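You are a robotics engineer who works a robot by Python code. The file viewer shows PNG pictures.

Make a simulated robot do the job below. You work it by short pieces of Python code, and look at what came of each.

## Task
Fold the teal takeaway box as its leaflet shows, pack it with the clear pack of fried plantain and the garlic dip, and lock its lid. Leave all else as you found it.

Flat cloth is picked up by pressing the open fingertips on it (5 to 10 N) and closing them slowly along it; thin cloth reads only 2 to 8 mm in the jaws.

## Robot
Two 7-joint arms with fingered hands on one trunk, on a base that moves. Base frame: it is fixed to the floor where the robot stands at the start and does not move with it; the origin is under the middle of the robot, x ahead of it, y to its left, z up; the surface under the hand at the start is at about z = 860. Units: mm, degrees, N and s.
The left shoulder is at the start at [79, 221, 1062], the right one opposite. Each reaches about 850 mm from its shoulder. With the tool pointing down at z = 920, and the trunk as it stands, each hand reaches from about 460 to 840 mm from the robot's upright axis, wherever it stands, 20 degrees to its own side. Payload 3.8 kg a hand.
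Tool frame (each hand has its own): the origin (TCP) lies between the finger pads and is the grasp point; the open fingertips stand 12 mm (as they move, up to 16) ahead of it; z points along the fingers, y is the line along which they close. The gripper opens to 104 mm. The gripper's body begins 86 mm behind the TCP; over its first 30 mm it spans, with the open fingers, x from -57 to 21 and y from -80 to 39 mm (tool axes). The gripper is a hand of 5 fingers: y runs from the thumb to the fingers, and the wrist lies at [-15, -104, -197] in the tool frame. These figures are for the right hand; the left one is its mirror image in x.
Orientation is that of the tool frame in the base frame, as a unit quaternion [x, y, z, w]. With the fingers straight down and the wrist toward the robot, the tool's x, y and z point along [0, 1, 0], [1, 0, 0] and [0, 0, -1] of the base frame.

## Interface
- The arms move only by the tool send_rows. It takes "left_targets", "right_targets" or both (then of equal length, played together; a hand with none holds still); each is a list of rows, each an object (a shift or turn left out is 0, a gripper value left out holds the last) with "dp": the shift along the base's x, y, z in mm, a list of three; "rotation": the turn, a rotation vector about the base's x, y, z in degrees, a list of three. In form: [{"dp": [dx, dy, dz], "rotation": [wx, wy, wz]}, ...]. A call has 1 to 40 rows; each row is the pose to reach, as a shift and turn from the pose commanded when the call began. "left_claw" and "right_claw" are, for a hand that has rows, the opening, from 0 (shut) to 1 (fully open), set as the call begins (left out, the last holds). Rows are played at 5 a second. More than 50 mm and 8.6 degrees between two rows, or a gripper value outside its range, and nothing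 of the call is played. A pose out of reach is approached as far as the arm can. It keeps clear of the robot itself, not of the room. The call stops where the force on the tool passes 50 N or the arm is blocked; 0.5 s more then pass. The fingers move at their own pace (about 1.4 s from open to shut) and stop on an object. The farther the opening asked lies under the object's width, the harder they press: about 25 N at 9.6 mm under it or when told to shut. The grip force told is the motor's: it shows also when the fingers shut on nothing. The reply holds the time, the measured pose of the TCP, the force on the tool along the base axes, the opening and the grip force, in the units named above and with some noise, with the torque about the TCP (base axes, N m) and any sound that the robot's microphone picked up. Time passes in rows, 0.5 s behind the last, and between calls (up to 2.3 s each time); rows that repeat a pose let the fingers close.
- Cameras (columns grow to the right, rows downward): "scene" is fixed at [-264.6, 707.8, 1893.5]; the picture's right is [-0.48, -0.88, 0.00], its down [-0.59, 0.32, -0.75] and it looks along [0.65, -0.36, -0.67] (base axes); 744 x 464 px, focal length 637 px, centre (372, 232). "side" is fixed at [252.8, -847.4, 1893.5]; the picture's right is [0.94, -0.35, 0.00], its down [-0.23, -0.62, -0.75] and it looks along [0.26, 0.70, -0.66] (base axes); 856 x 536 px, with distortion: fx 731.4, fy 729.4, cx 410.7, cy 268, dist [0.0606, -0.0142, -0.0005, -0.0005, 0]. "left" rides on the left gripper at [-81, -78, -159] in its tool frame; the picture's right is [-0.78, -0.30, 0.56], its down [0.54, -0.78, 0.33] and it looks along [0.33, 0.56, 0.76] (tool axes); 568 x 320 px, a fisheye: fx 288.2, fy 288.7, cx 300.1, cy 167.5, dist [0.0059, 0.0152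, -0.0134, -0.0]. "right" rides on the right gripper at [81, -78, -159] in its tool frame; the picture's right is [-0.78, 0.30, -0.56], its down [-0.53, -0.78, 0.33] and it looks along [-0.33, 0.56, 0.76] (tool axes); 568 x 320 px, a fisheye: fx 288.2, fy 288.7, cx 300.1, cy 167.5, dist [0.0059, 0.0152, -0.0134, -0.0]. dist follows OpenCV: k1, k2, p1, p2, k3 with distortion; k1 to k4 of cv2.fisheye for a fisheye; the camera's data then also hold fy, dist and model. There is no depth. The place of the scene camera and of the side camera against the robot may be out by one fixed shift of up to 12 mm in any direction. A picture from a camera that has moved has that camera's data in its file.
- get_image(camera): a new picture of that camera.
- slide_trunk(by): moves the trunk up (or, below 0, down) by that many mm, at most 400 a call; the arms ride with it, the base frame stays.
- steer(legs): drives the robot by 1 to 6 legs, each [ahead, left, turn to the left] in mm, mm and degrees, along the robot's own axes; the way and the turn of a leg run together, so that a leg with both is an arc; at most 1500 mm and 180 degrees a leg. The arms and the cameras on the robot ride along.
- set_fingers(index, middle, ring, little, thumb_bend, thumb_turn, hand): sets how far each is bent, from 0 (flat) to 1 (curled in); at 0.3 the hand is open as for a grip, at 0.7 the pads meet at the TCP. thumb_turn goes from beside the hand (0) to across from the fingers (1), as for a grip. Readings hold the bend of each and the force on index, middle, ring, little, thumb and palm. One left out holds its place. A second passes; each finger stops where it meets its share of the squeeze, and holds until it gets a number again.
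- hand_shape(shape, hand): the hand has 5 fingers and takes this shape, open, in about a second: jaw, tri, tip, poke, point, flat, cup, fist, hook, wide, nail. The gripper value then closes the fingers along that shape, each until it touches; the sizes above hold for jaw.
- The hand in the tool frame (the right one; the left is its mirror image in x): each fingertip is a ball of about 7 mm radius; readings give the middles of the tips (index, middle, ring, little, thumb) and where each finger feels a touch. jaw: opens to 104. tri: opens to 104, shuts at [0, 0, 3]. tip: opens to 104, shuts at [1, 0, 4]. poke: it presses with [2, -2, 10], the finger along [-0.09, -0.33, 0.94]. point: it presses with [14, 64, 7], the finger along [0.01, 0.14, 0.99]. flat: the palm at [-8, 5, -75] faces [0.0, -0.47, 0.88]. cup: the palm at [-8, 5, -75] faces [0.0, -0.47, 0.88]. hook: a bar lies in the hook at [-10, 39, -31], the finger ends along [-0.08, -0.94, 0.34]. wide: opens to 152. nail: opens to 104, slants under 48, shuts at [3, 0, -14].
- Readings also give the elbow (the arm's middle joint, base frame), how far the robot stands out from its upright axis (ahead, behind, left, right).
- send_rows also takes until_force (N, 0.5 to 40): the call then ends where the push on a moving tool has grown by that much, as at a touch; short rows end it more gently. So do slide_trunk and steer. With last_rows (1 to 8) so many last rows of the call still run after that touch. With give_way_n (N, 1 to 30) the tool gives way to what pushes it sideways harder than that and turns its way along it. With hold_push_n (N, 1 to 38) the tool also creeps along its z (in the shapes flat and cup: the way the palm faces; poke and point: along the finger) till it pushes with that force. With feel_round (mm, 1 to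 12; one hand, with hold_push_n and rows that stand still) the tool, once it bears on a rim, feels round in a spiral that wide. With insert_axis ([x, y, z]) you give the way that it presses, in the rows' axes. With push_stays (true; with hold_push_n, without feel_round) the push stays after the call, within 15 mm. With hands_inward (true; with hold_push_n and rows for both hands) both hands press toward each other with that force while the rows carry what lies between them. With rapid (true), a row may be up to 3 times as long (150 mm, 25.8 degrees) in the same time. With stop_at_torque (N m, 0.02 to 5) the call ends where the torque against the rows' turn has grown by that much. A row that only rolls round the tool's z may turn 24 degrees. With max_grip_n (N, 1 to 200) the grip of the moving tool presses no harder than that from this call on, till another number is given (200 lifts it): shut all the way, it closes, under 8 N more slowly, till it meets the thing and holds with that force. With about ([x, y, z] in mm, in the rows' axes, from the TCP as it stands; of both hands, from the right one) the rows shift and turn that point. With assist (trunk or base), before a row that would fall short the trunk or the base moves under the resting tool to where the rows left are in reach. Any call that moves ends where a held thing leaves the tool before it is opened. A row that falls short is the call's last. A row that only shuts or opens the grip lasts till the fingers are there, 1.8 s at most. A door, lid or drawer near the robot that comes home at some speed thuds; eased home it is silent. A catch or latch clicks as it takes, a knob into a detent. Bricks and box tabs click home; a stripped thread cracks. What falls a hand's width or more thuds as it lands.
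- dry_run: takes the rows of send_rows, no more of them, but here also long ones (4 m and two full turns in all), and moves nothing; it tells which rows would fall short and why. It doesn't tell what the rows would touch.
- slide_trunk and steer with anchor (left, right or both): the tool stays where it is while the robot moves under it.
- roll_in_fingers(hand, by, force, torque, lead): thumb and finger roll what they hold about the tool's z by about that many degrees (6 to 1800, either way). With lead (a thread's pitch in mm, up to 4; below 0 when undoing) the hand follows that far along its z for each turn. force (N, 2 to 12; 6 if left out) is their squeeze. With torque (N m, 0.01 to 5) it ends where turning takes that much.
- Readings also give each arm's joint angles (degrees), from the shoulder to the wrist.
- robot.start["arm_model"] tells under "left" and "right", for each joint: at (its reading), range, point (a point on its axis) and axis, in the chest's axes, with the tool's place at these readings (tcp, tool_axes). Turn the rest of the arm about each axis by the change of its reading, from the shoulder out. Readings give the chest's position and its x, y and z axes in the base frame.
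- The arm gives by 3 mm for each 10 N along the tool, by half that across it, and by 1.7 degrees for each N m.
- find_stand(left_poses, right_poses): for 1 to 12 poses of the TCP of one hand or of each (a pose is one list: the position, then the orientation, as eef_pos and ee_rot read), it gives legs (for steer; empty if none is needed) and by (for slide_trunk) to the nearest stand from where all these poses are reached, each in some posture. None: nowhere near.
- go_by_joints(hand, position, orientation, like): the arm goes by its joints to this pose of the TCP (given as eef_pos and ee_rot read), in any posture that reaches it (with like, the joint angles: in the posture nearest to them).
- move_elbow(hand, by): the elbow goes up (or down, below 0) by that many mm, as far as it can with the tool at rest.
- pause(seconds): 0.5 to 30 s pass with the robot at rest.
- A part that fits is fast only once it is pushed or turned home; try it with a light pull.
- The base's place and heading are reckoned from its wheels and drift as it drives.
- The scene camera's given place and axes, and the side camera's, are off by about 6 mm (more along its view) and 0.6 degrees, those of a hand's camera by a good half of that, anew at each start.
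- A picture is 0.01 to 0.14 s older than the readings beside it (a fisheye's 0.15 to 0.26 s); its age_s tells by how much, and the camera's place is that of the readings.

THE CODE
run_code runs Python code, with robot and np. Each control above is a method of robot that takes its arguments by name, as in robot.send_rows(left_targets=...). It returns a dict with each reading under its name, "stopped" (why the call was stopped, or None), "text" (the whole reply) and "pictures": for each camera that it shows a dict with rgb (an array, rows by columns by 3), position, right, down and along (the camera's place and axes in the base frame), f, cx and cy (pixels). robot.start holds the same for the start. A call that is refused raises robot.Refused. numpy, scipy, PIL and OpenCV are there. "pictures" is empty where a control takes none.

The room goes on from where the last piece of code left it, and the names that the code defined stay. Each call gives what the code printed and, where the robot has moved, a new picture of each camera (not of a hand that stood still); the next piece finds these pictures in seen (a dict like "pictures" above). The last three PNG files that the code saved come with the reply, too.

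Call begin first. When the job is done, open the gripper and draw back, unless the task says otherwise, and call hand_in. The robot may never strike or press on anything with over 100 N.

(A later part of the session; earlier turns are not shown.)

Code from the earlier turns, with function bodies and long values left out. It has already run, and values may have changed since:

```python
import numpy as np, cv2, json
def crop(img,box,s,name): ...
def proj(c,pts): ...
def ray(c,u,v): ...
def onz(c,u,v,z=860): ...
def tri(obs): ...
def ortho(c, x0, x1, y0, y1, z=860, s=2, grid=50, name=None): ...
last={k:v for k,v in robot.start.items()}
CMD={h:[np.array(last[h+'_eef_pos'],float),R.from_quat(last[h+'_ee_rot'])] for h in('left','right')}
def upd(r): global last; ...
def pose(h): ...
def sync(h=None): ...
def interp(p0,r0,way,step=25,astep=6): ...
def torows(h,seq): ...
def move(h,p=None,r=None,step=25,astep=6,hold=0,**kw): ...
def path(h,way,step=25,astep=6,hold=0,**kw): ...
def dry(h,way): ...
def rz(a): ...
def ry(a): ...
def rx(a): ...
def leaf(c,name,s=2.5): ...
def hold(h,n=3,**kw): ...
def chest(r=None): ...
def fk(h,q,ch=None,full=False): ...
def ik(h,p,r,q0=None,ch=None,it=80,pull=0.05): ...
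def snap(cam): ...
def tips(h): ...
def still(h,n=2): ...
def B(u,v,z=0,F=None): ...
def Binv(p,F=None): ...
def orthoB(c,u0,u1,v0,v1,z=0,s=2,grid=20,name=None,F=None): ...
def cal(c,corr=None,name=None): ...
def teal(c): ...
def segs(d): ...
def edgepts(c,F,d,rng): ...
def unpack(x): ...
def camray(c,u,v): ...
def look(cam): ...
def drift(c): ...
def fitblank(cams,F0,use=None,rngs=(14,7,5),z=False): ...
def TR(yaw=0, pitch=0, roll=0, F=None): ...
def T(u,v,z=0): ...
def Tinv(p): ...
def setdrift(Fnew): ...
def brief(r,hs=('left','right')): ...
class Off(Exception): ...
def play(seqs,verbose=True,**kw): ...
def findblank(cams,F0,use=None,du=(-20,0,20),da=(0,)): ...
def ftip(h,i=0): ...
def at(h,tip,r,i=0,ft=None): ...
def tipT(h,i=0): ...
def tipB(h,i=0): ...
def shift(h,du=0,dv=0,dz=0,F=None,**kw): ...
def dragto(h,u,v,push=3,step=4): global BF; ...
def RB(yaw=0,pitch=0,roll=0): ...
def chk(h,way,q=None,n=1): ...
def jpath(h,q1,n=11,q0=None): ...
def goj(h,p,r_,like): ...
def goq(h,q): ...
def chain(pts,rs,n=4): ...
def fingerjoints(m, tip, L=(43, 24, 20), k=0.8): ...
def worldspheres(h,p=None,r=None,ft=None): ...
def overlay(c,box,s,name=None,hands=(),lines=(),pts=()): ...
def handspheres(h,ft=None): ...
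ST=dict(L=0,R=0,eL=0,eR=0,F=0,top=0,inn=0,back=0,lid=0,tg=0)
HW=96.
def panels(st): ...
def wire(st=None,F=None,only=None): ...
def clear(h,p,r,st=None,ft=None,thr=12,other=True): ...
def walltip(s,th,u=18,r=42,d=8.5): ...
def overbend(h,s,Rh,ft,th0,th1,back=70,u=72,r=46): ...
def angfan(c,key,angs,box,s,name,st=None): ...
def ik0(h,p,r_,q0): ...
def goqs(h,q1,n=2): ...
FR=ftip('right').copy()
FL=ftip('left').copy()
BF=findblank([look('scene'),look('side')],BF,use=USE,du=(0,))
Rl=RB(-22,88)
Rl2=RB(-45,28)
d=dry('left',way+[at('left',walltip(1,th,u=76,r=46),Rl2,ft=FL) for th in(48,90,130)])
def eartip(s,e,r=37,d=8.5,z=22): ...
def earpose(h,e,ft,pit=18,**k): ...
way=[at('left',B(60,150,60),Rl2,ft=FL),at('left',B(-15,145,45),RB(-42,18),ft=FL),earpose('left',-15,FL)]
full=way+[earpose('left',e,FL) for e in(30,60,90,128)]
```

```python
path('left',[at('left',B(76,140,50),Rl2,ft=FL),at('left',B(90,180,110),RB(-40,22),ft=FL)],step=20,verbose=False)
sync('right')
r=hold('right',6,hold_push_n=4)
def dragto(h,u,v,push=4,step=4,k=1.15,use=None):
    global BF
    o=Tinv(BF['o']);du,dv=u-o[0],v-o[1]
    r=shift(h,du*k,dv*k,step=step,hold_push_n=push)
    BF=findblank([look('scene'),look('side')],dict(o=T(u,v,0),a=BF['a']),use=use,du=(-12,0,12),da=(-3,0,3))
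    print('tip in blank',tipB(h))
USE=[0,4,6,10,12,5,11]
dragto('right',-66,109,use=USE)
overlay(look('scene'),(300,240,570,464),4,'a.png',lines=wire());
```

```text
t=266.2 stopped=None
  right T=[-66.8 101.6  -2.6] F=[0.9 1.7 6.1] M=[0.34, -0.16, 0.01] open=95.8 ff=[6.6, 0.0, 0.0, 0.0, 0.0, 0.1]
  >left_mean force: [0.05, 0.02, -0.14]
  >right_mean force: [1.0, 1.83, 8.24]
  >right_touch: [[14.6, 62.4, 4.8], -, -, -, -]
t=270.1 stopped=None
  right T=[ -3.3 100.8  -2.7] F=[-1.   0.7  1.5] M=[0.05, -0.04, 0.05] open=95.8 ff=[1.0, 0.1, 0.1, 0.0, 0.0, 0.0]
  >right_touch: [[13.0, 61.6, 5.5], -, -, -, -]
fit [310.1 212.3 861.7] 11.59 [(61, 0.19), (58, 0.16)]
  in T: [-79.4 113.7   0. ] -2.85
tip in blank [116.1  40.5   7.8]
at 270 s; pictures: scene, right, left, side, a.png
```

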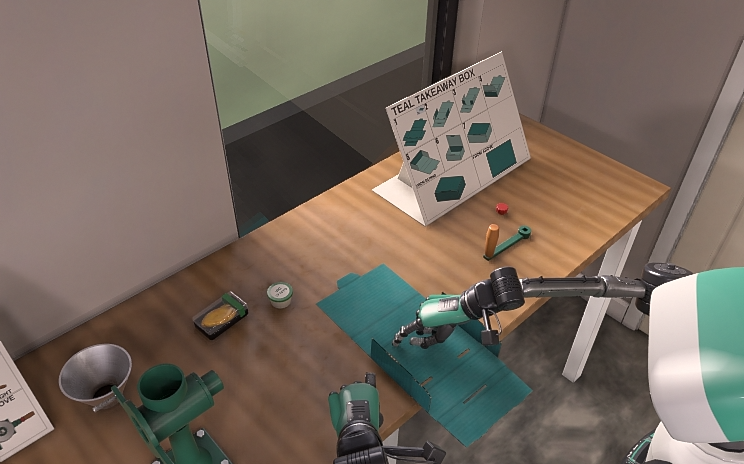

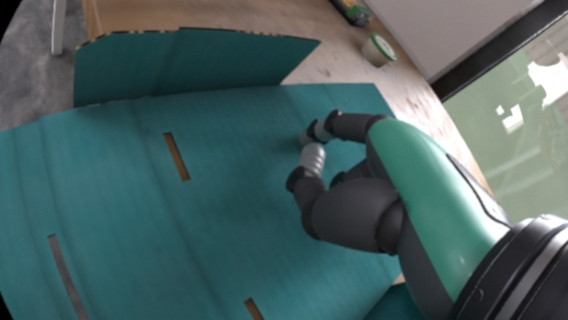

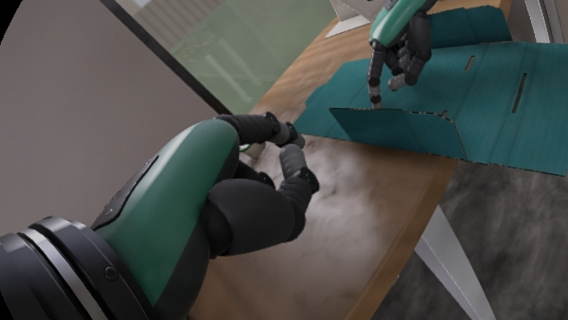

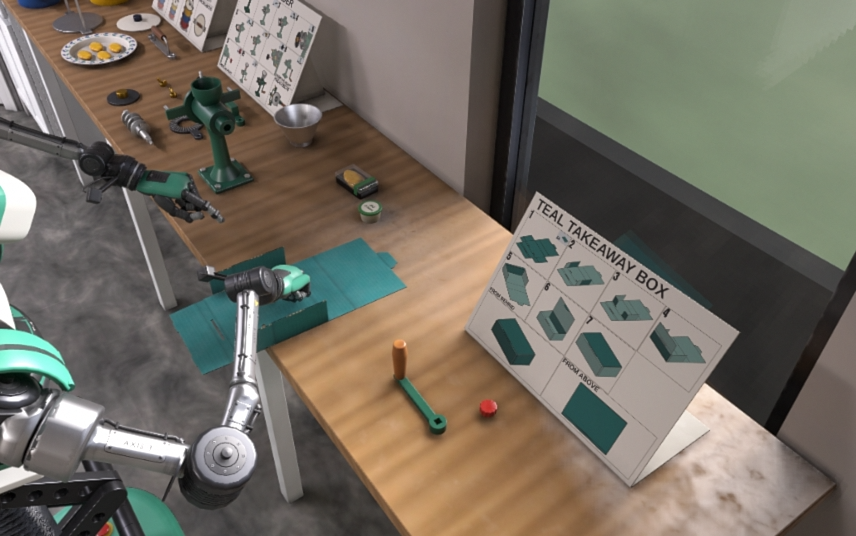

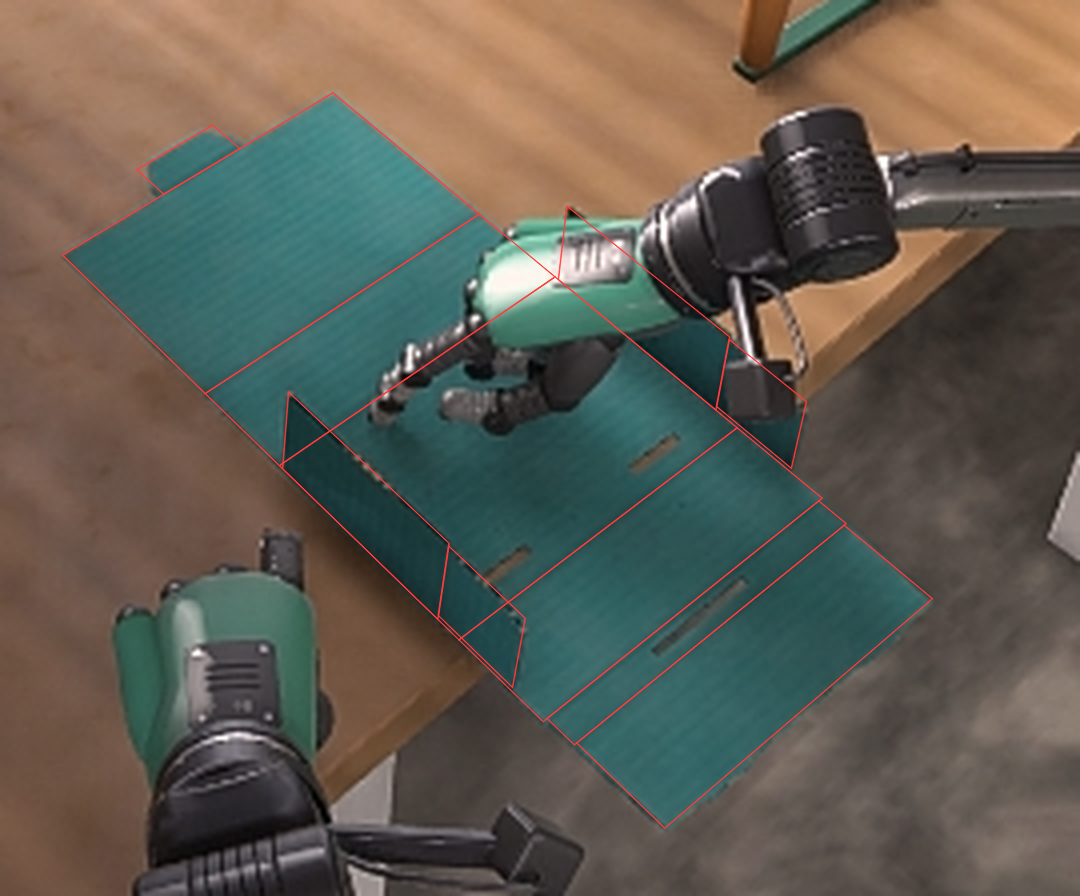

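```python
shift('right',dz=25,step=8,verbose=False)
r=upd(robot.slide_trunk(by=90));sync();brief(r);print(last['left_joint angles'],last['right_joint angles'])
BF=findblank([look('scene'),look('side')],BF,use=USE,du=(0,))
Rh=RB(35,8)
wayR=[at('right',B(90,5,100),Rh,ft=FR),at('right',B(90,5,14),Rh,ft=FR)]
dry('right',wayR)
O_=worldspheres('right',*wayR[-1])[0]
for e in(-15,0,30,60,90,110,128):
    p,r_=earpose('left',e,FL);print(e,clear('left',p,r_,{**ST,'eL':max(e,0)},thr=20,other=O_))
way=[at('left',B(-10,150,90),RB(-42,18),ft=FL),at('left',B(-20,130,40),RB(-42,18),ft=FL),earpose('left',-15,FL)]
full=way+[earpose('left',e,FL) for e in(30,60,90,128)]
dry('left',full);chk('left',full)
```

```text
t=273.0 stopped=None
  left T=[-70.2 338.7 175. ] F=[ 0.2 -0.6 -0.3] M=[0.0, -0.01, 0.03] open=96.1 ff=[0.0, 0.0, 0.0, 0.1, 0.1, 0.0]
  right T=[ -1.6  99.5 109.1] F=[ 0.4 -0.6  0. ] M=[-0.04, 0.0, 0.01] open=0.0 ff=[0.1, 0.1, 0.0, 0.1, 0.0, 0.1]
[-22.5, 103.4, 18.2, 122.1, 101.6, -16.9, -7.0] [53.7, 27.7, -47.5, 99.7, 44.3, -68.6, 15.3]
fit [310.1 212.1 861.7] 11.61 [(51, 0.26), (59, 0.16)]
  in T: [-79.4 113.6   0. ] -2.82
every row is in reach
right fingertips at the last pose, as now bent (base frame): [[397.0, 236.0, 877.0], [361.0, 163.0, 925.0], [370.0, 151.0, 930.0], [378.0, 142.0, 932.0], [369.0, 213.0, 899.0]]
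Traceback (most recent call last):
  File "code52", line 10, in <module>
    p,r_=earpose('left',e,FL);print(e,clear('left',p,r_,{**ST,'eL':max(e,0)},thr=20,other=O_))
                                      ~~~~~^^^^^^^^^^^^^^^^^^^^^^^^^^^^^^^^^^^^^^^^^^^^^^^^^^
  File "code33", line 40, in clear
    if other:
       ^^^^^
ValueError: The truth value of an array with more than one element is ambiguous. Use a.any() or a.all()
at 273 s; pictures: scene, right, left, side
```

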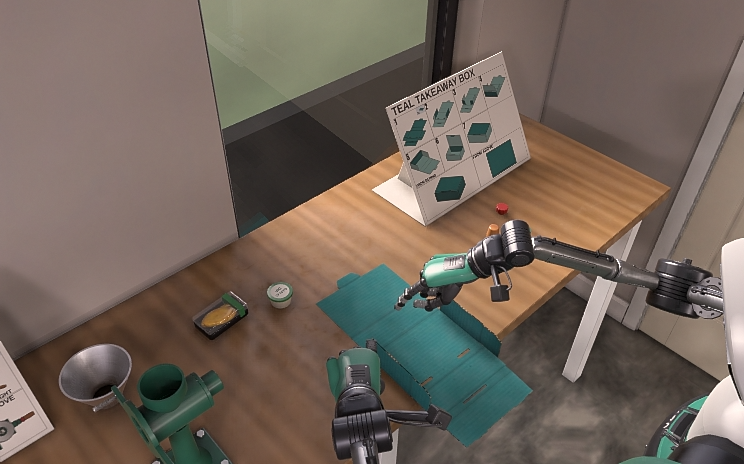

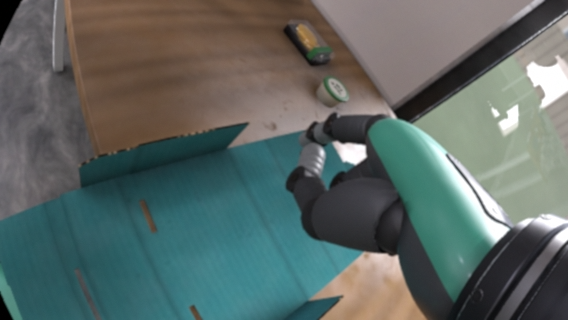

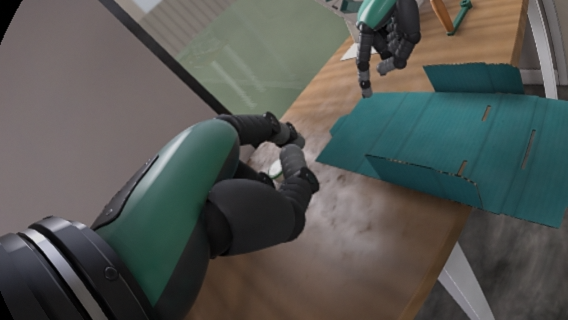

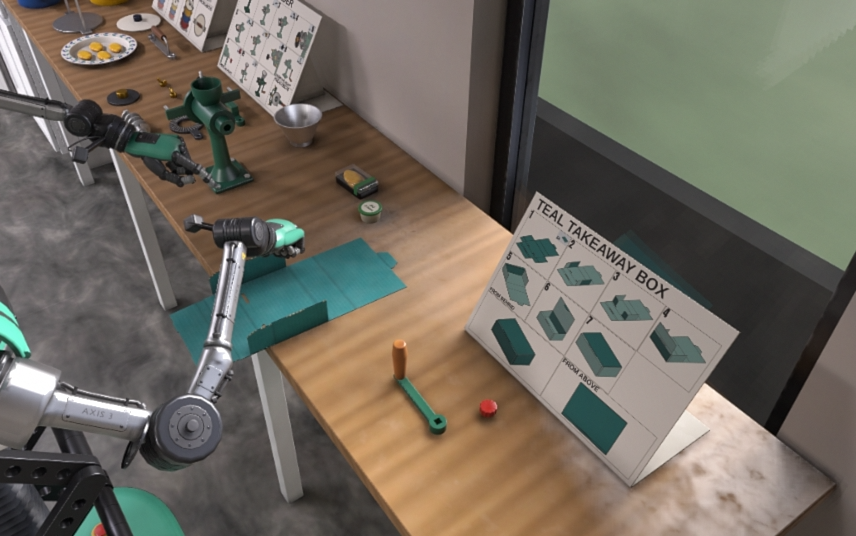

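```python
EXTRA={}
def clear(h,p,r,st=None,ft=None,thr=12,other=True,skip=()):
    S,lab=worldspheres(h,p,r,ft);C=Binv(S[:,:3]);out=[]
    def rep(name,dist):
        j=np.argmin(dist)
        if dist[j]<thr and name not in skip: out.append('%s:%s%d %.0f'%(name,lab[j],j-np.where(lab==lab[j])[0][0],dist[j]))
    for k,(o,a,b) in panels(st or ST).items():
        s=np.clip((C-o)@a/(a@a),0,1);t=np.clip((C-o)@b/(b@b),0,1)
        rep(k,np.linalg.norm(C-o-s[:,None]*a-t[:,None]*b,axis=1)-S[:,3])
    Ct=Tinv(S[:,:3])
    rep('TABLE',np.hypot(np.maximum(0,-81-Ct[:,0]),np.maximum(0,np.maximum(Ct[:,2]+2,-45-Ct[:,2])))-S[:,3])
    rep('CRANK',np.hypot(np.hypot(Ct[:,0]-77,Ct[:,1]+192),np.maximum(0,Ct[:,2]-100))-S[:,3]-13-15)
    for k,(u,v,rad,ht) in EXTRA.items():
        rep(k,np.hypot(np.maximum(0,np.hypot(Ct[:,0]-u,Ct[:,1]-v)-rad),np.maximum(0,Ct[:,2]-ht))-S[:,3])
    if other is not False:
        O=other if isinstance(other,np.ndarray) else worldspheres('left' if h=='right' else 'right')[0]
        rep('HAND',(np.linalg.norm(S[:,None,:3]-O[None,:,:3],axis=2)-O[None,:,3]).min(1)-S[:,3]-10)
    return out
print(clear('right',*wayR[-1],thr=20))
for e in(-15,0,30,60,90,110,128):
    p,r_=earpose('left',e,FL);print(e,clear('left',p,r_,{**ST,'eL':max(e,0)},thr=20,other=O_))
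way=[at('left',B(-10,150,90),RB(-42,18),ft=FL),at('left',B(-20,130,40),RB(-42,18),ft=FL),earpose('left',-15,FL)]
full=way+[earpose('left',e,FL) for e in(30,60,90,128)]
dry('left',full);chk('left',full)
```

```text
['floor:index12 7', 'R:little10 7', 'TABLE:index12 9']
-15 ['eL:index12 13']
0 ['eL:index12 4', 'F:index12 18']
30 ['eL:index12 4', 'F:index12 16']
60 ['floor:index12 19', 'eL:index12 3', 'F:index12 16', 'TABLE:index12 19']
90 ['floor:index12 16', 'eL:index12 2', 'F:index12 16', 'TABLE:index12 18']
110 ['floor:index12 16', 'eL:index12 2', 'TABLE:index12 18']
128 ['floor:index12 16', 'L:index4 16', 'eL:index12 1', 'TABLE:index12 18']
left hand would fall short: row 7 (row 7: joint 1, 2 at its end (1 is at the shoulder); short by 11.0 mm and 5.0 degrees; another posture of the arm reaches the last pose; with assist the robot looks for a place from which the rows are in reach)
left fingertips at the last pose, as now bent (base frame): [[324.0, 278.0, 886.0], [240.0, 298.0, 918.0], [235.0, 313.0, 923.0], [233.0, 325.0, 927.0], [287.0, 272.0, 902.0]]
[-34.5 116.9   9.  123.8  95.2   3.7  -4.7] 0.0 0.0 elbow [-419.2  600.1  431.6] wrist [-217.9  439.2  226.5]
[-47.2 126.4  10.8 122.5 115.7  17.3 -23.5] 0.0 0.0 elbow [-370.1  573.6  431.1] wrist [-228.9  419.7  176.6]
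[-53.3 130.4  14.  121.1 121.5  21.5 -27.8] 0.0 0.0 elbow [-347.5  559.5  423.1] wrist [-228.7  403.4  158.6]
[-55.6 138.3  16.3 127.1 147.1  34.4 -42.5] 0.0 0.0 elbow [-319.5  529.8  430.3] wrist [-254.6  355.4  158.6]
[-59.4 143.4  22.  128.6 162.   44.1 -47.8] 0.8 0.3 elbow [-299.   507.   424.8] wrist [-264.   316.4  158.6]
[-63.6 145.   28.7 128.1 162.   52.2 -51.6] 30.2 11.4 elbow [-288.4  497.8  411.3] wrist [-264.9  286.5  159.8]
[-64.  145.   37.6 128.6 162.   63.4 -57.2] 114.2 27.2 elbow [-286.8  494.7  412.9] wrist [-256.8  253.2  191.1]
at 273 s; pictures: scene, side
```

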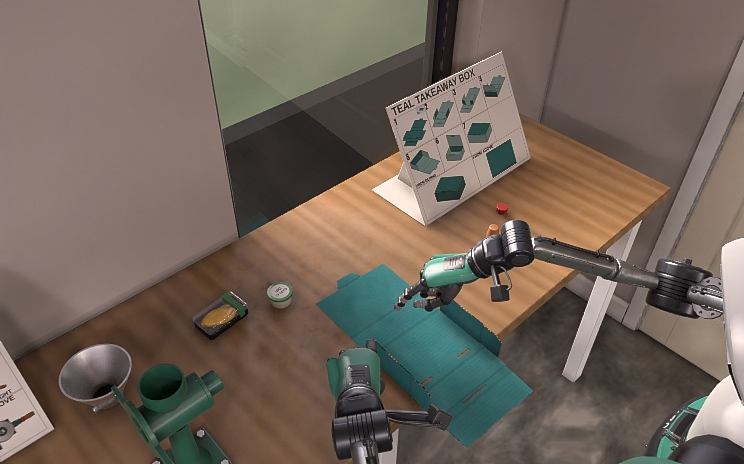

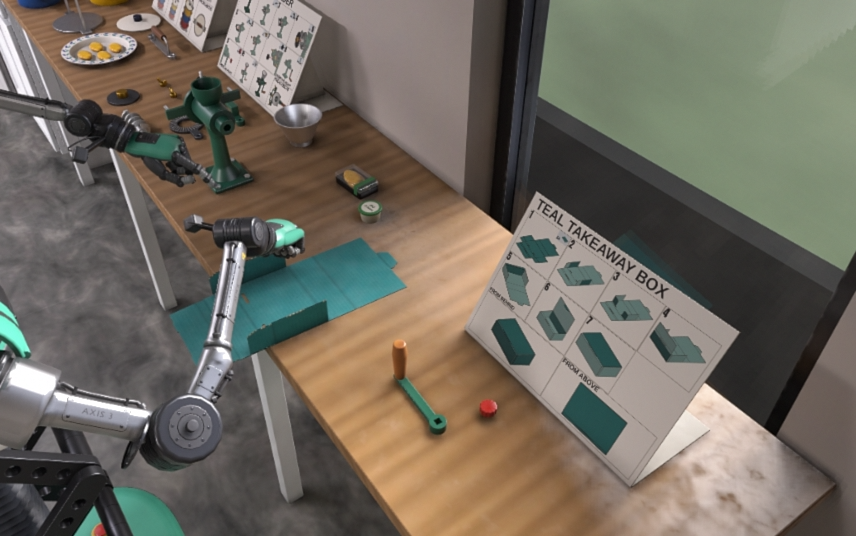

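```python
def elbow(h,z):
    r=upd(robot.move_elbow(hand=h,by=float(z-Tinv(last[h+'_elbow'])[2])));print(h,r['stopped'],r[h+'_joint angles'],Tinv(r[h+'_elbow']));return r
elbow('left',190)
Rh=RB(25,8)
wayR=[at('right',B(92,15,100),Rh,ft=FR),at('right',B(92,15,14),Rh,ft=FR)]
print(clear('right',*wayR[-1],thr=20));O_=worldspheres('right',*wayR[-1])[0]
for e in(60,90,110,128):
    p,r_=earpose('left',e,FL);print(e,clear('left',p,r_,{**ST,'eL':max(e,0)},thr=20,other=O_))
d=dry('right',wayR);assert 'every row' in d['text']
def holdfloor(h,way,n=12):
    path(h,way,hold=1,verbose=False)
    r=shift(h,dz=-14,step=2,until_force=2,verbose=False);assert r['stopped']
    r=hold(h,7,hold_push_n=n,push_stays=True);print('hold at',tipB(h))
holdfloor('right',wayR)
BF=findblank([look('scene'),look('side')],BF,use=USE,du=(0,))
way=[at('left',B(-10,150,90),RB(-42,18),ft=FL),at('left',B(-20,130,40),RB(-42,18),ft=FL),earpose('left',-15,FL)]
full=way+[earpose('left',e,FL) for e in(30,60,90,128)]
dry('left',full);
```

```text
left None [-38.6, 97.3, 37.9, 122.5, 95.1, -23.4, -4.1] [-475.1  629.9  366.9]
['floor:index12 7', 'TABLE:index12 9']
60 ['floor:index12 19', 'eL:index12 3', 'F:index12 16', 'TABLE:index12 19']
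90 ['floor:index12 16', 'eL:index12 2', 'F:index12 16', 'TABLE:index12 18']
110 ['floor:index12 16', 'eL:index12 2', 'TABLE:index12 18']
128 ['floor:index12 16', 'L:index4 16', 'eL:index12 1', 'TABLE:index12 18']
every row is in reach
right fingertips at the last pose, as now bent (base frame): [[397.0, 246.0, 877.0], [349.0, 181.0, 925.0], [356.0, 167.0, 930.0], [362.0, 157.0, 932.0], [366.0, 228.0, 899.0]]
t=280.0 stopped=None
  right T=[-36.   90.1  -6.1] F=[-3.9 -2.7 10.6] M=[0.57, -0.47, 0.02] open=0.0 ff=[11.2, 0.0, 0.0, 0.1, 0.0, 0.1]
  >left_mean force: [0.07, 0.03, -0.03]
  >right_mean force: [-1.87, -2.04, 7.58]
  >right_still pressing with: 12
  >right_touch: [[14.1, 62.0, 3.6], -, -, -, -]
hold at [93.7 18.2  4.3]
fit [310.7 212.6 861.7] 11.65 [(55, 0.18), (59, 0.15)]
  in T: [-78.8 113.9   0. ] -2.79
left hand would fall short: row 7 (row 7: joint 1, 2 at its end (1 is at the shoulder); short by 10.0 mm and 5.0 degrees; another posture of the arm reaches the last pose; with assist the robot looks for a place from which the rows are in reach)
left fingertips at the last pose, as now bent (base frame): [[325.0, 278.0, 886.0], [241.0, 299.0, 918.0], [236.0, 313.0, 923.0], [234.0, 325.0, 927.0], [287.0, 272.0, 902.0]]
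at 280 s; pictures: scene, right, side
```

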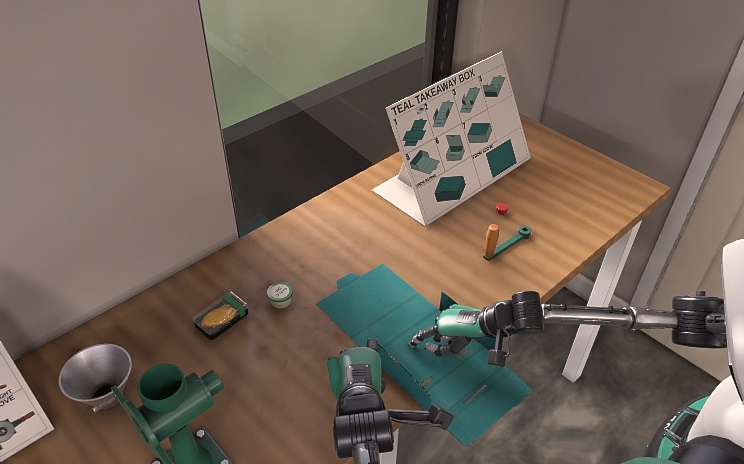

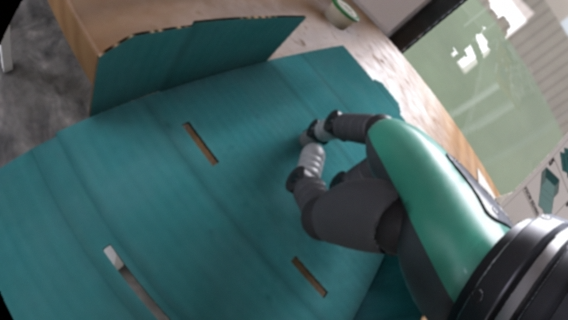

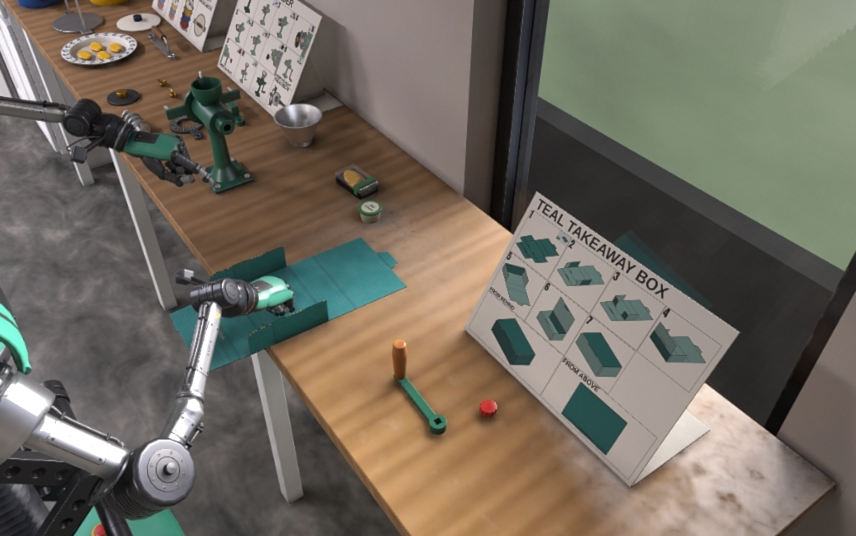

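```python
pL,rL=at('left',B(30,170,130),RB(-40,18),ft=FL)
qL=ik0('left',pL,rL,[40,60,-30,128,65,-50,20]);jpath('left',qL,7)
```

```text
[ 27.4  73.1 -29.7 117.5  84.4 -37.7 -13.3] 0.0 0.0 elbow [-468.5  616.   263.8]
0.0 tcp [-73.6 337.4 178.2] tip [-37.  291.5 201.8] cam [-226.8  356.5  296.8] wrist [-197.1  455.8  322.3] elbow [-474.   627.7  369.9]
0.2 tcp [-73.7 369.8 168.9] tip [-34.7 325.4 191.1] cam [-227.1  378.   288.6] wrist [-202.4  478.   316.4] elbow [-491.   631.3  357.1]
0.3 tcp [-75.5 388.9 157.2] tip [-35.  345.4 178.7] cam [-227.9  391.7  278.5] wrist [-205.9  492.1  306.9] elbow [-501.9  632.7  339.3]
0.5 tcp [-77.  393.6 144. ] tip [-36.1 350.3 165.1] cam [-227.9  396.1  267.1] wrist [-205.9  496.7  295. ] elbow [-505.2  631.9  318.7]
0.7 tcp [-77.3 384.3 130.9] tip [-37.2 340.1 151.7] cam [-226.5  391.2  255.8] wrist [-201.6  491.4  282.9] elbow [-500.5  628.8  297.5]
0.8 tcp [-76.3 362.9 119.6] tip [-38.4 316.7 140. ] cam [-223.8  377.6  245.9] wrist [-193.4  476.3  272.8] elbow [-488.   623.4  278.5]
1.0 tcp [-75.1 332.7 111.3] tip [-40.9 283.3 130.8] cam [-220.6  357.   238.4] wrist [-182.6  452.6  266.5] elbow [-468.5  616.   263.8]
at 280 s; pictures: none, as the robot has not moved
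```

```python
goj('left',pL,rL,qL)
d=dry('left',full)
assert 'every row' in d['text']
path('left',way,step=20,hold=1)
r=play({'left':[earpose('left',e,FL) for e in np.linspace(-15,45,13)[1:]]+[earpose('left',45,FL)]*2})
overlay(look('right'),(0,0,568,320),2.4,'a.png',lines=wire({**ST,'eL':45},only=['L','eL','floor']))
overlay(look('scene'),(350,310,490,450),7,'b.png',lines=wire({**ST,'eL':45},only=['L','eL','floor']));
```

```text
t=282.6 stopped=None
  left T=[-75.9 332.3 111. ] F=[-0.4  0.6  0.3] M=[-0.01, -0.02, -0.02] open=96.1 ff=[0.0, 0.1, 0.1, 0.0, 0.0, 0.1]
  >right_still pressing with: 12
  >right_touch: [[13.8, 62.1, 4.0], -, -, -, -]
[26.2, 72.6, -28.3, 117.5, 84.4, -38.1, -13.6] [-466.3  615.8  259.4]
every row is in reach
left fingertips at the last pose, as now bent (base frame): [[328.0, 280.0, 884.0], [244.0, 300.0, 917.0], [239.0, 315.0, 922.0], [238.0, 327.0, 926.0], [291.0, 274.0, 900.0]]
t=284.9 stopped=None
  left T=[-124.   280.4    3. ] F=[ 0.5 -0.2  0.4] M=[0.01, 0.0, 0.0] open=96.1 ff=[0.0, 0.0, 0.1, 0.1, 0.0, 0.1]
  >right_still pressing with: 12
  >right_touch: [[14.9, 62.5, 3.4], -, -, -, -]
t=288.1 stopped=None
  left T=[-134.7  235.1    2.5] F=[ 0.1 -0.1  0.8] M=[-0.01, 0.0, 0.0] open=96.1 ff=[0.4, 0.0, 0.1, 0.1, 0.1, 0.1]
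  >left_mean force: [-0.57, 0.74, 0.04]
  >left_touch: [[-19.0, 68.9, 4.9], -, -, -, -]
  >right_mean force: [0.19, -0.38, 11.89]
  >right_still pressing with: 12
  >right_touch: [[13.7, 63.1, 4.2], -, -, -, -]
at 288 s; pictures: scene, left, side, a.png, b.png
```

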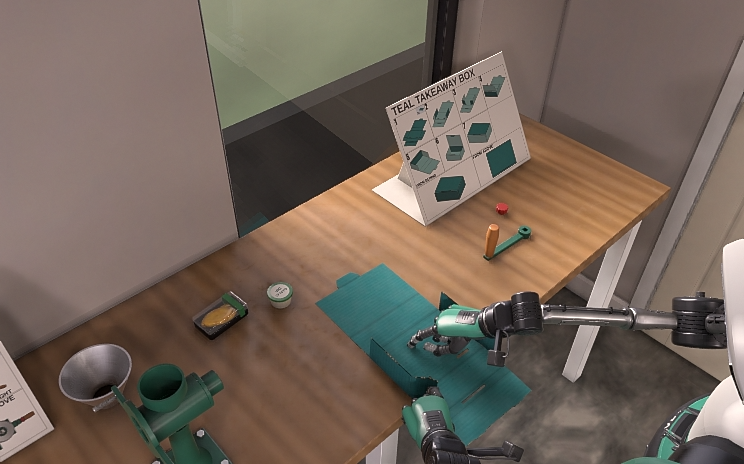

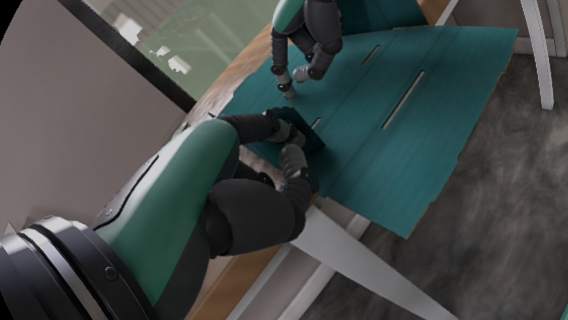

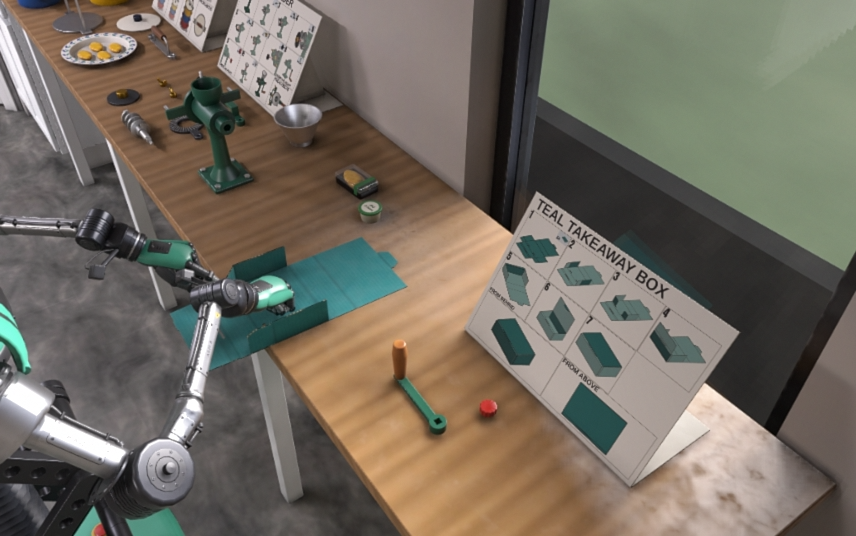

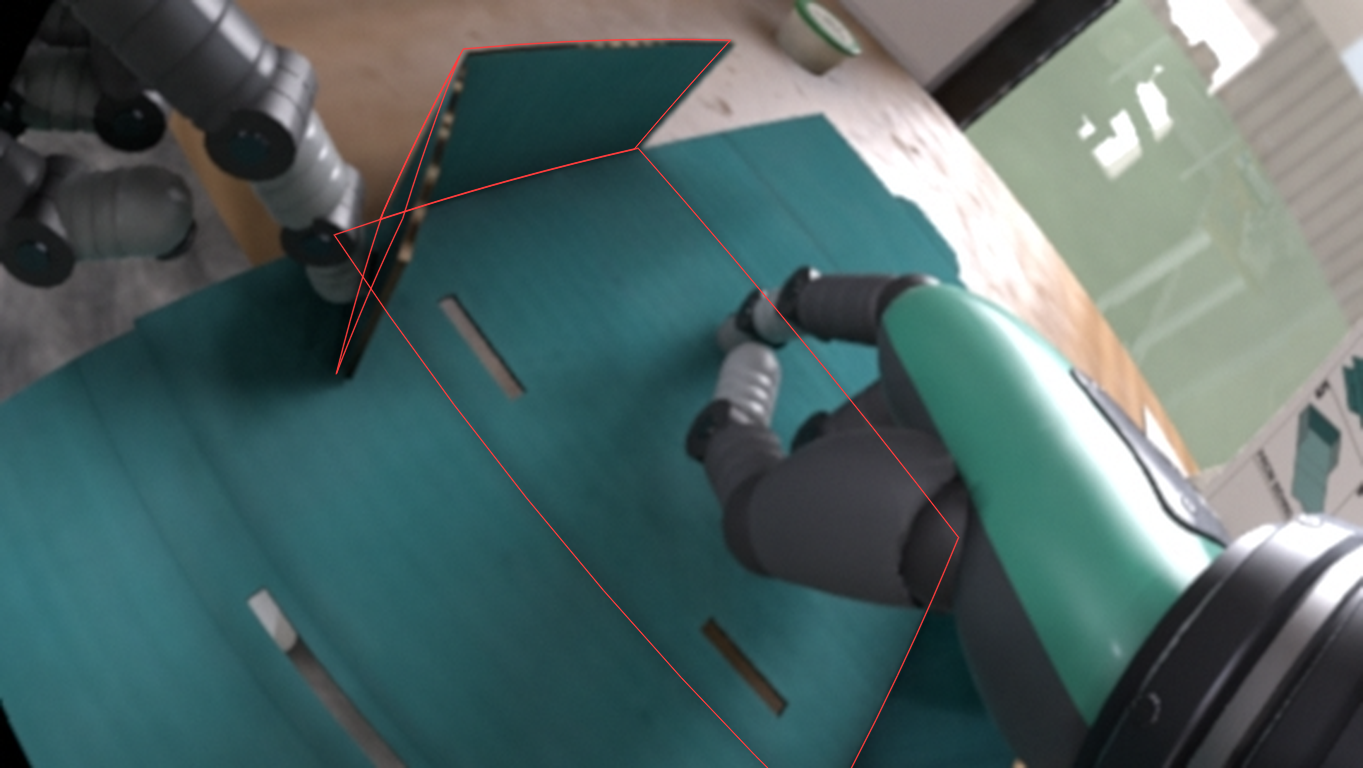

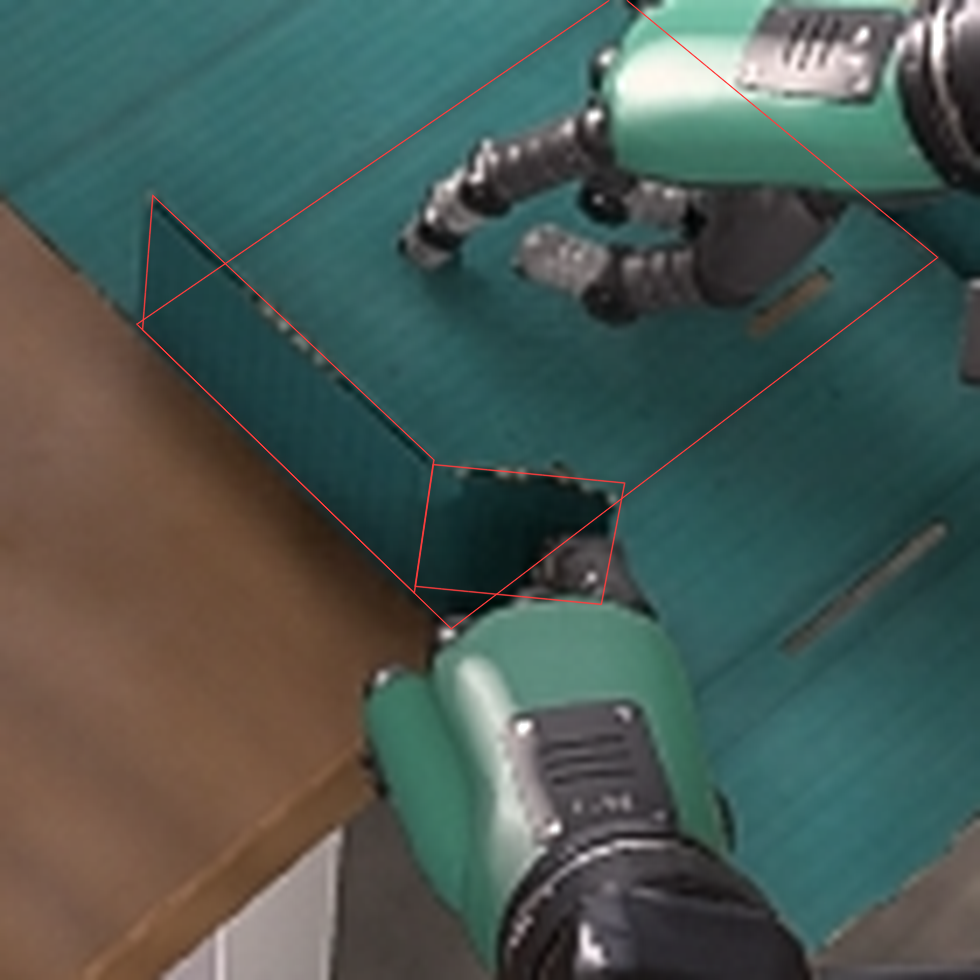

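```python
def earbend(h,ft,e0,e1,back=60):
    n=int(abs(e1-e0)/5)+2
    play({h:[earpose(h,e,ft) for e in np.linspace(e0,e1,n)]+[earpose(h,e1,ft)]*3})
    play({h:[earpose(h,e,ft) for e in np.linspace(e1,back,9)]+[earpose(h,back,ft)]*2},verbose=False)
r=play({'left':[earpose('left',e,FL) for e in np.linspace(45,90,10)[1:]]+[earpose('left',90,FL)]*2})
assert r['left_finger forces'][0]<2
earbend('left',FL,90,120)
angfan(look('right'),'eL',(80,90,100),(60,0,340,200),4,'a.png')
angfan(look('scene'),'eL',(80,90,100),(350,310,490,450),7,'b.png');
```

```text
t=290.8 stopped=None
  left T=[-119.9  208.4    3.5] F=[-0.1  0.9  0.2] M=[0.03, 0.0, -0.03] open=96.1 ff=[0.4, 0.0, 0.1, 0.0, 0.0, 0.0]
  >left_mean force: [-0.35, 0.28, -0.05]
  >left_touch: [[-11.0, 68.8, 4.6], -, -, -, -]
  >right_mean force: [-0.8, -0.71, 12.22]
  >right_still pressing with: 12
  >right_touch: [[14.7, 63.1, 4.3], -, -, -, -]
t=293.5 stopped=None
  left T=[-103.2  200.4    3.1] F=[-1.   0.9  1. ] M=[-0.03, -0.03, 0.0] open=96.1 ff=[0.5, 0.0, 0.0, 0.0, 0.0, 0.0]
  >left_mean force: [-0.52, 0.07, -0.09]
  >left_touch: [[-9.6, 68.5, 6.3], -, -, -, -]
  >right_mean force: [-1.27, -0.99, 12.86]
  >right_still pressing with: 12
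  >right_touch: [[13.4, 63.5, 4.3], -, -, -, -]
at 296 s; pictures: scene, left, side, a.png, b.png
```

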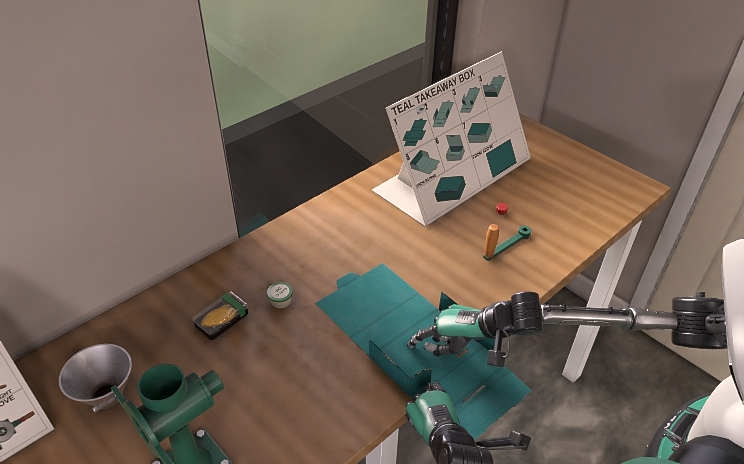

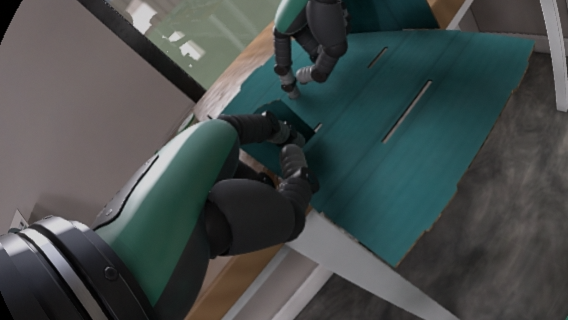

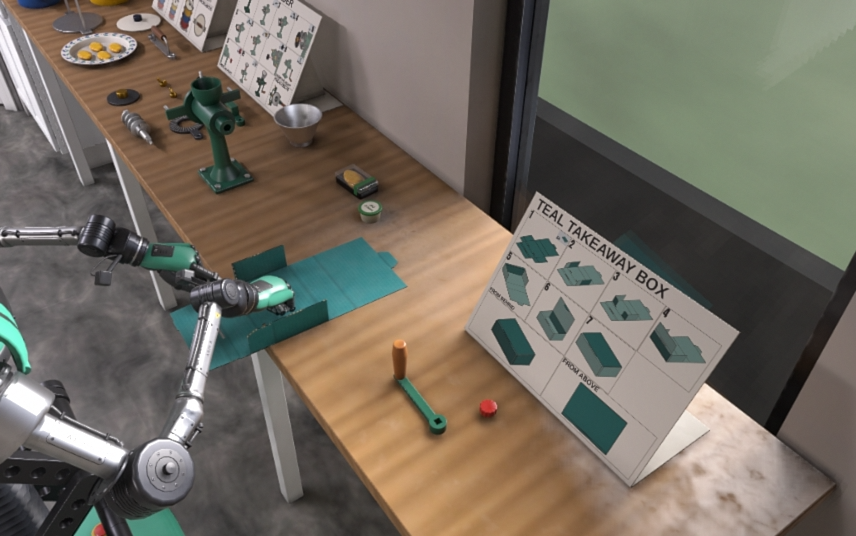

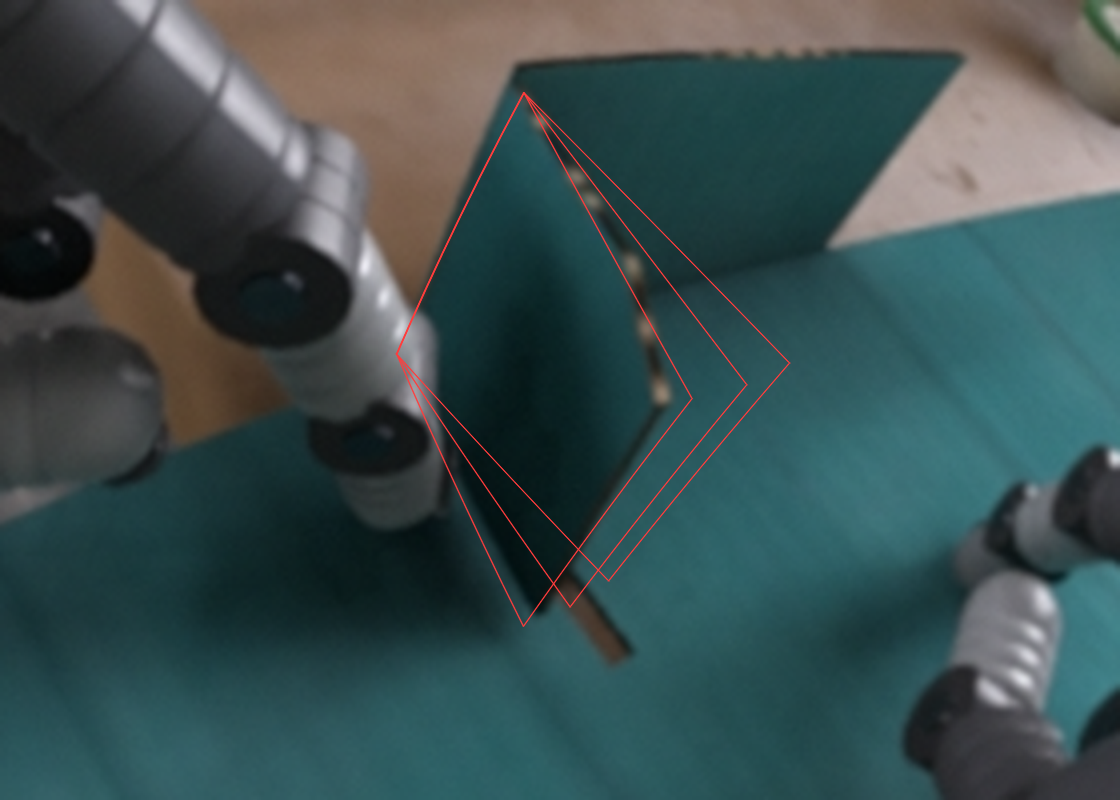

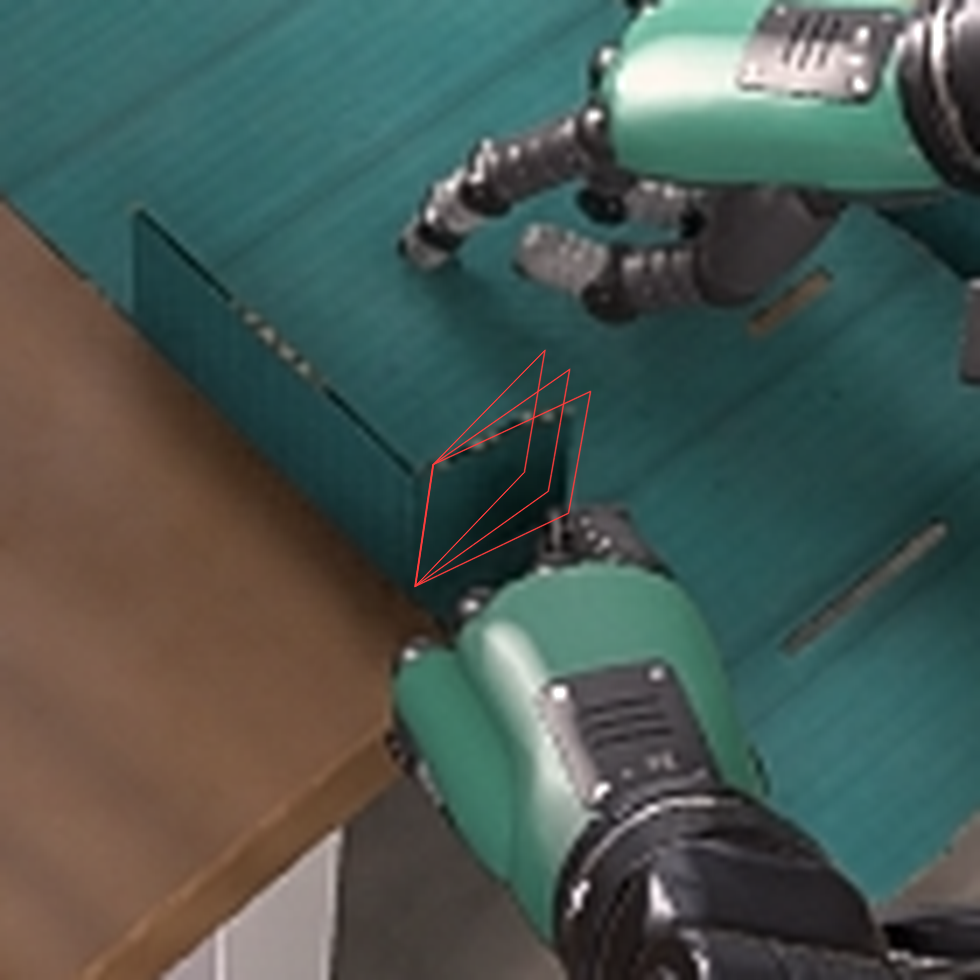

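```python
earbend('left',FL,70,126)
ST['eL']=87;ST['L']=88
path('left',[at('left',B(-25,85,60),RB(-27,18),ft=FL),at('left',B(-10,120,120),RB(-27,15),ft=FL)],step=20,verbose=False)
def release(h,up=25):
    sync(h);d=pose(h)[1].apply([0,0.14,0.99])
    move(h,CMD[h][0]-d*6,step=1.5,verbose=False);shift(h,dz=up,step=12,verbose=False)
release('right',100)
way=[at('right',B(30,-130,125),RB(35,14),ft=FR)]
dry('right',way);path('right',way,step=30,verbose=False)
BF=findblank([look('scene'),look('side')],BF,use=USE,du=(0,))
Lh=RB(-22,6)
wayL=[at('left',B(95,-15,110),Lh,ft=FL),at('left',B(95,-15,14),Lh,ft=FL)]
for p,r_ in interp(*CMD['left'],wayL,40,15): print(Binv(p),clear('left',p,r_,thr=20))
O_=worldspheres('left',*wayL[-1])[0]
for e in(-15,60,90,110,128):
    p,r_=earpose('right',e,FR);print(e,clear('right',p,r_,{**ST,'eR':max(e,0)},thr=20,other=O_))
dry('left',wayL)
way=[at('right',B(-10,-150,90),RB(42,18),ft=FR),at('right',B(-20,-130,40),RB(42,18),ft=FR),earpose('right',-15,FR)]
dry('right',way+[earpose('right',e,FR) for e in(30,60,90,128)]);print(last['left_joint angles'],last['right_joint angles'])
overlay(look('scene'),(330,270,550,450),5,'a.png',lines=wire());
```

```text
t=299.1 stopped=None
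  left T=[-101.3  200.8    3.6] F=[-1.5  0.3 -0.2] M=[0.01, -0.03, -0.01] open=0.0 ff=[0.5, 0.0, 0.1, 0.0, 0.0, 0.0]
  >left_mean force: [-0.15, 0.19, 0.36]
  >left_touch: [[-10.9, 70.2, 5.0], -, -, -, -]
  >right_mean force: [0.14, -0.55, 12.27]
  >right_still pressing with: 12
  >right_touch: [[14.0, 63.1, 3.8], -, -, -, -]
every row is in reach
right fingertips at the last pose, as now bent (base frame): [[366.0, 90.0, 976.0], [328.0, 15.0, 1018.0], [337.0, 3.0, 1023.0], [344.0, -7.0, 1026.0], [338.0, 66.0, 996.0]]
fit [303.9 207.4 861.7] 11.57 [(62, 0.17), (59, 0.14)]
  in T: [-86.6 110.6   0. ] -2.87
[-31.8 134.7 104.3] []
[-13.3 106.2 104.3] []
[  5.3  77.7 104.2] []
[ 23.8  49.3 104.1] []
[ 42.4  20.8 104.1] []
[42.4 20.8 72.1] []
[42.4 20.8 40.1] []
[42.4 20.8  8.1] ['floor:index12 8', 'eL:thumb3 12', 'TABLE:index12 10']
-15 ['eR:index12 10']
60 ['floor:index12 17', 'eR:index12 0', 'F:index12 15']
90 ['floor:index12 15', 'eR:index12 0', 'F:index12 16', 'TABLE:index12 17']
110 ['floor:index12 15', 'eR:index12 0', 'TABLE:index12 17']
128 ['floor:index12 15', 'R:index4 18', 'eR:index12 0', 'TABLE:index12 17']
every row is in reach
left fingertips at the last pose, as now bent (base frame): [[401.0, 212.0, 876.0], [331.0, 249.0, 926.0], [330.0, 264.0, 932.0], [332.0, 276.0, 936.0], [366.0, 214.0, 900.0]]
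every row is in reach
right fingertips at the last pose, as now bent (base frame): [[346.0, 152.0, 873.0], [278.0, 99.0, 910.0], [280.0, 84.0, 914.0], [283.0, 72.0, 917.0], [309.0, 141.0, 890.0]]
[12.3, 59.8, -18.0, 136.3, 44.0, -56.6, 22.5] [24.7, 68.3, -28.0, 128.3, 56.1, -50.1, 17.7]
at 308 s; pictures: scene, right, left, side, a.png
```

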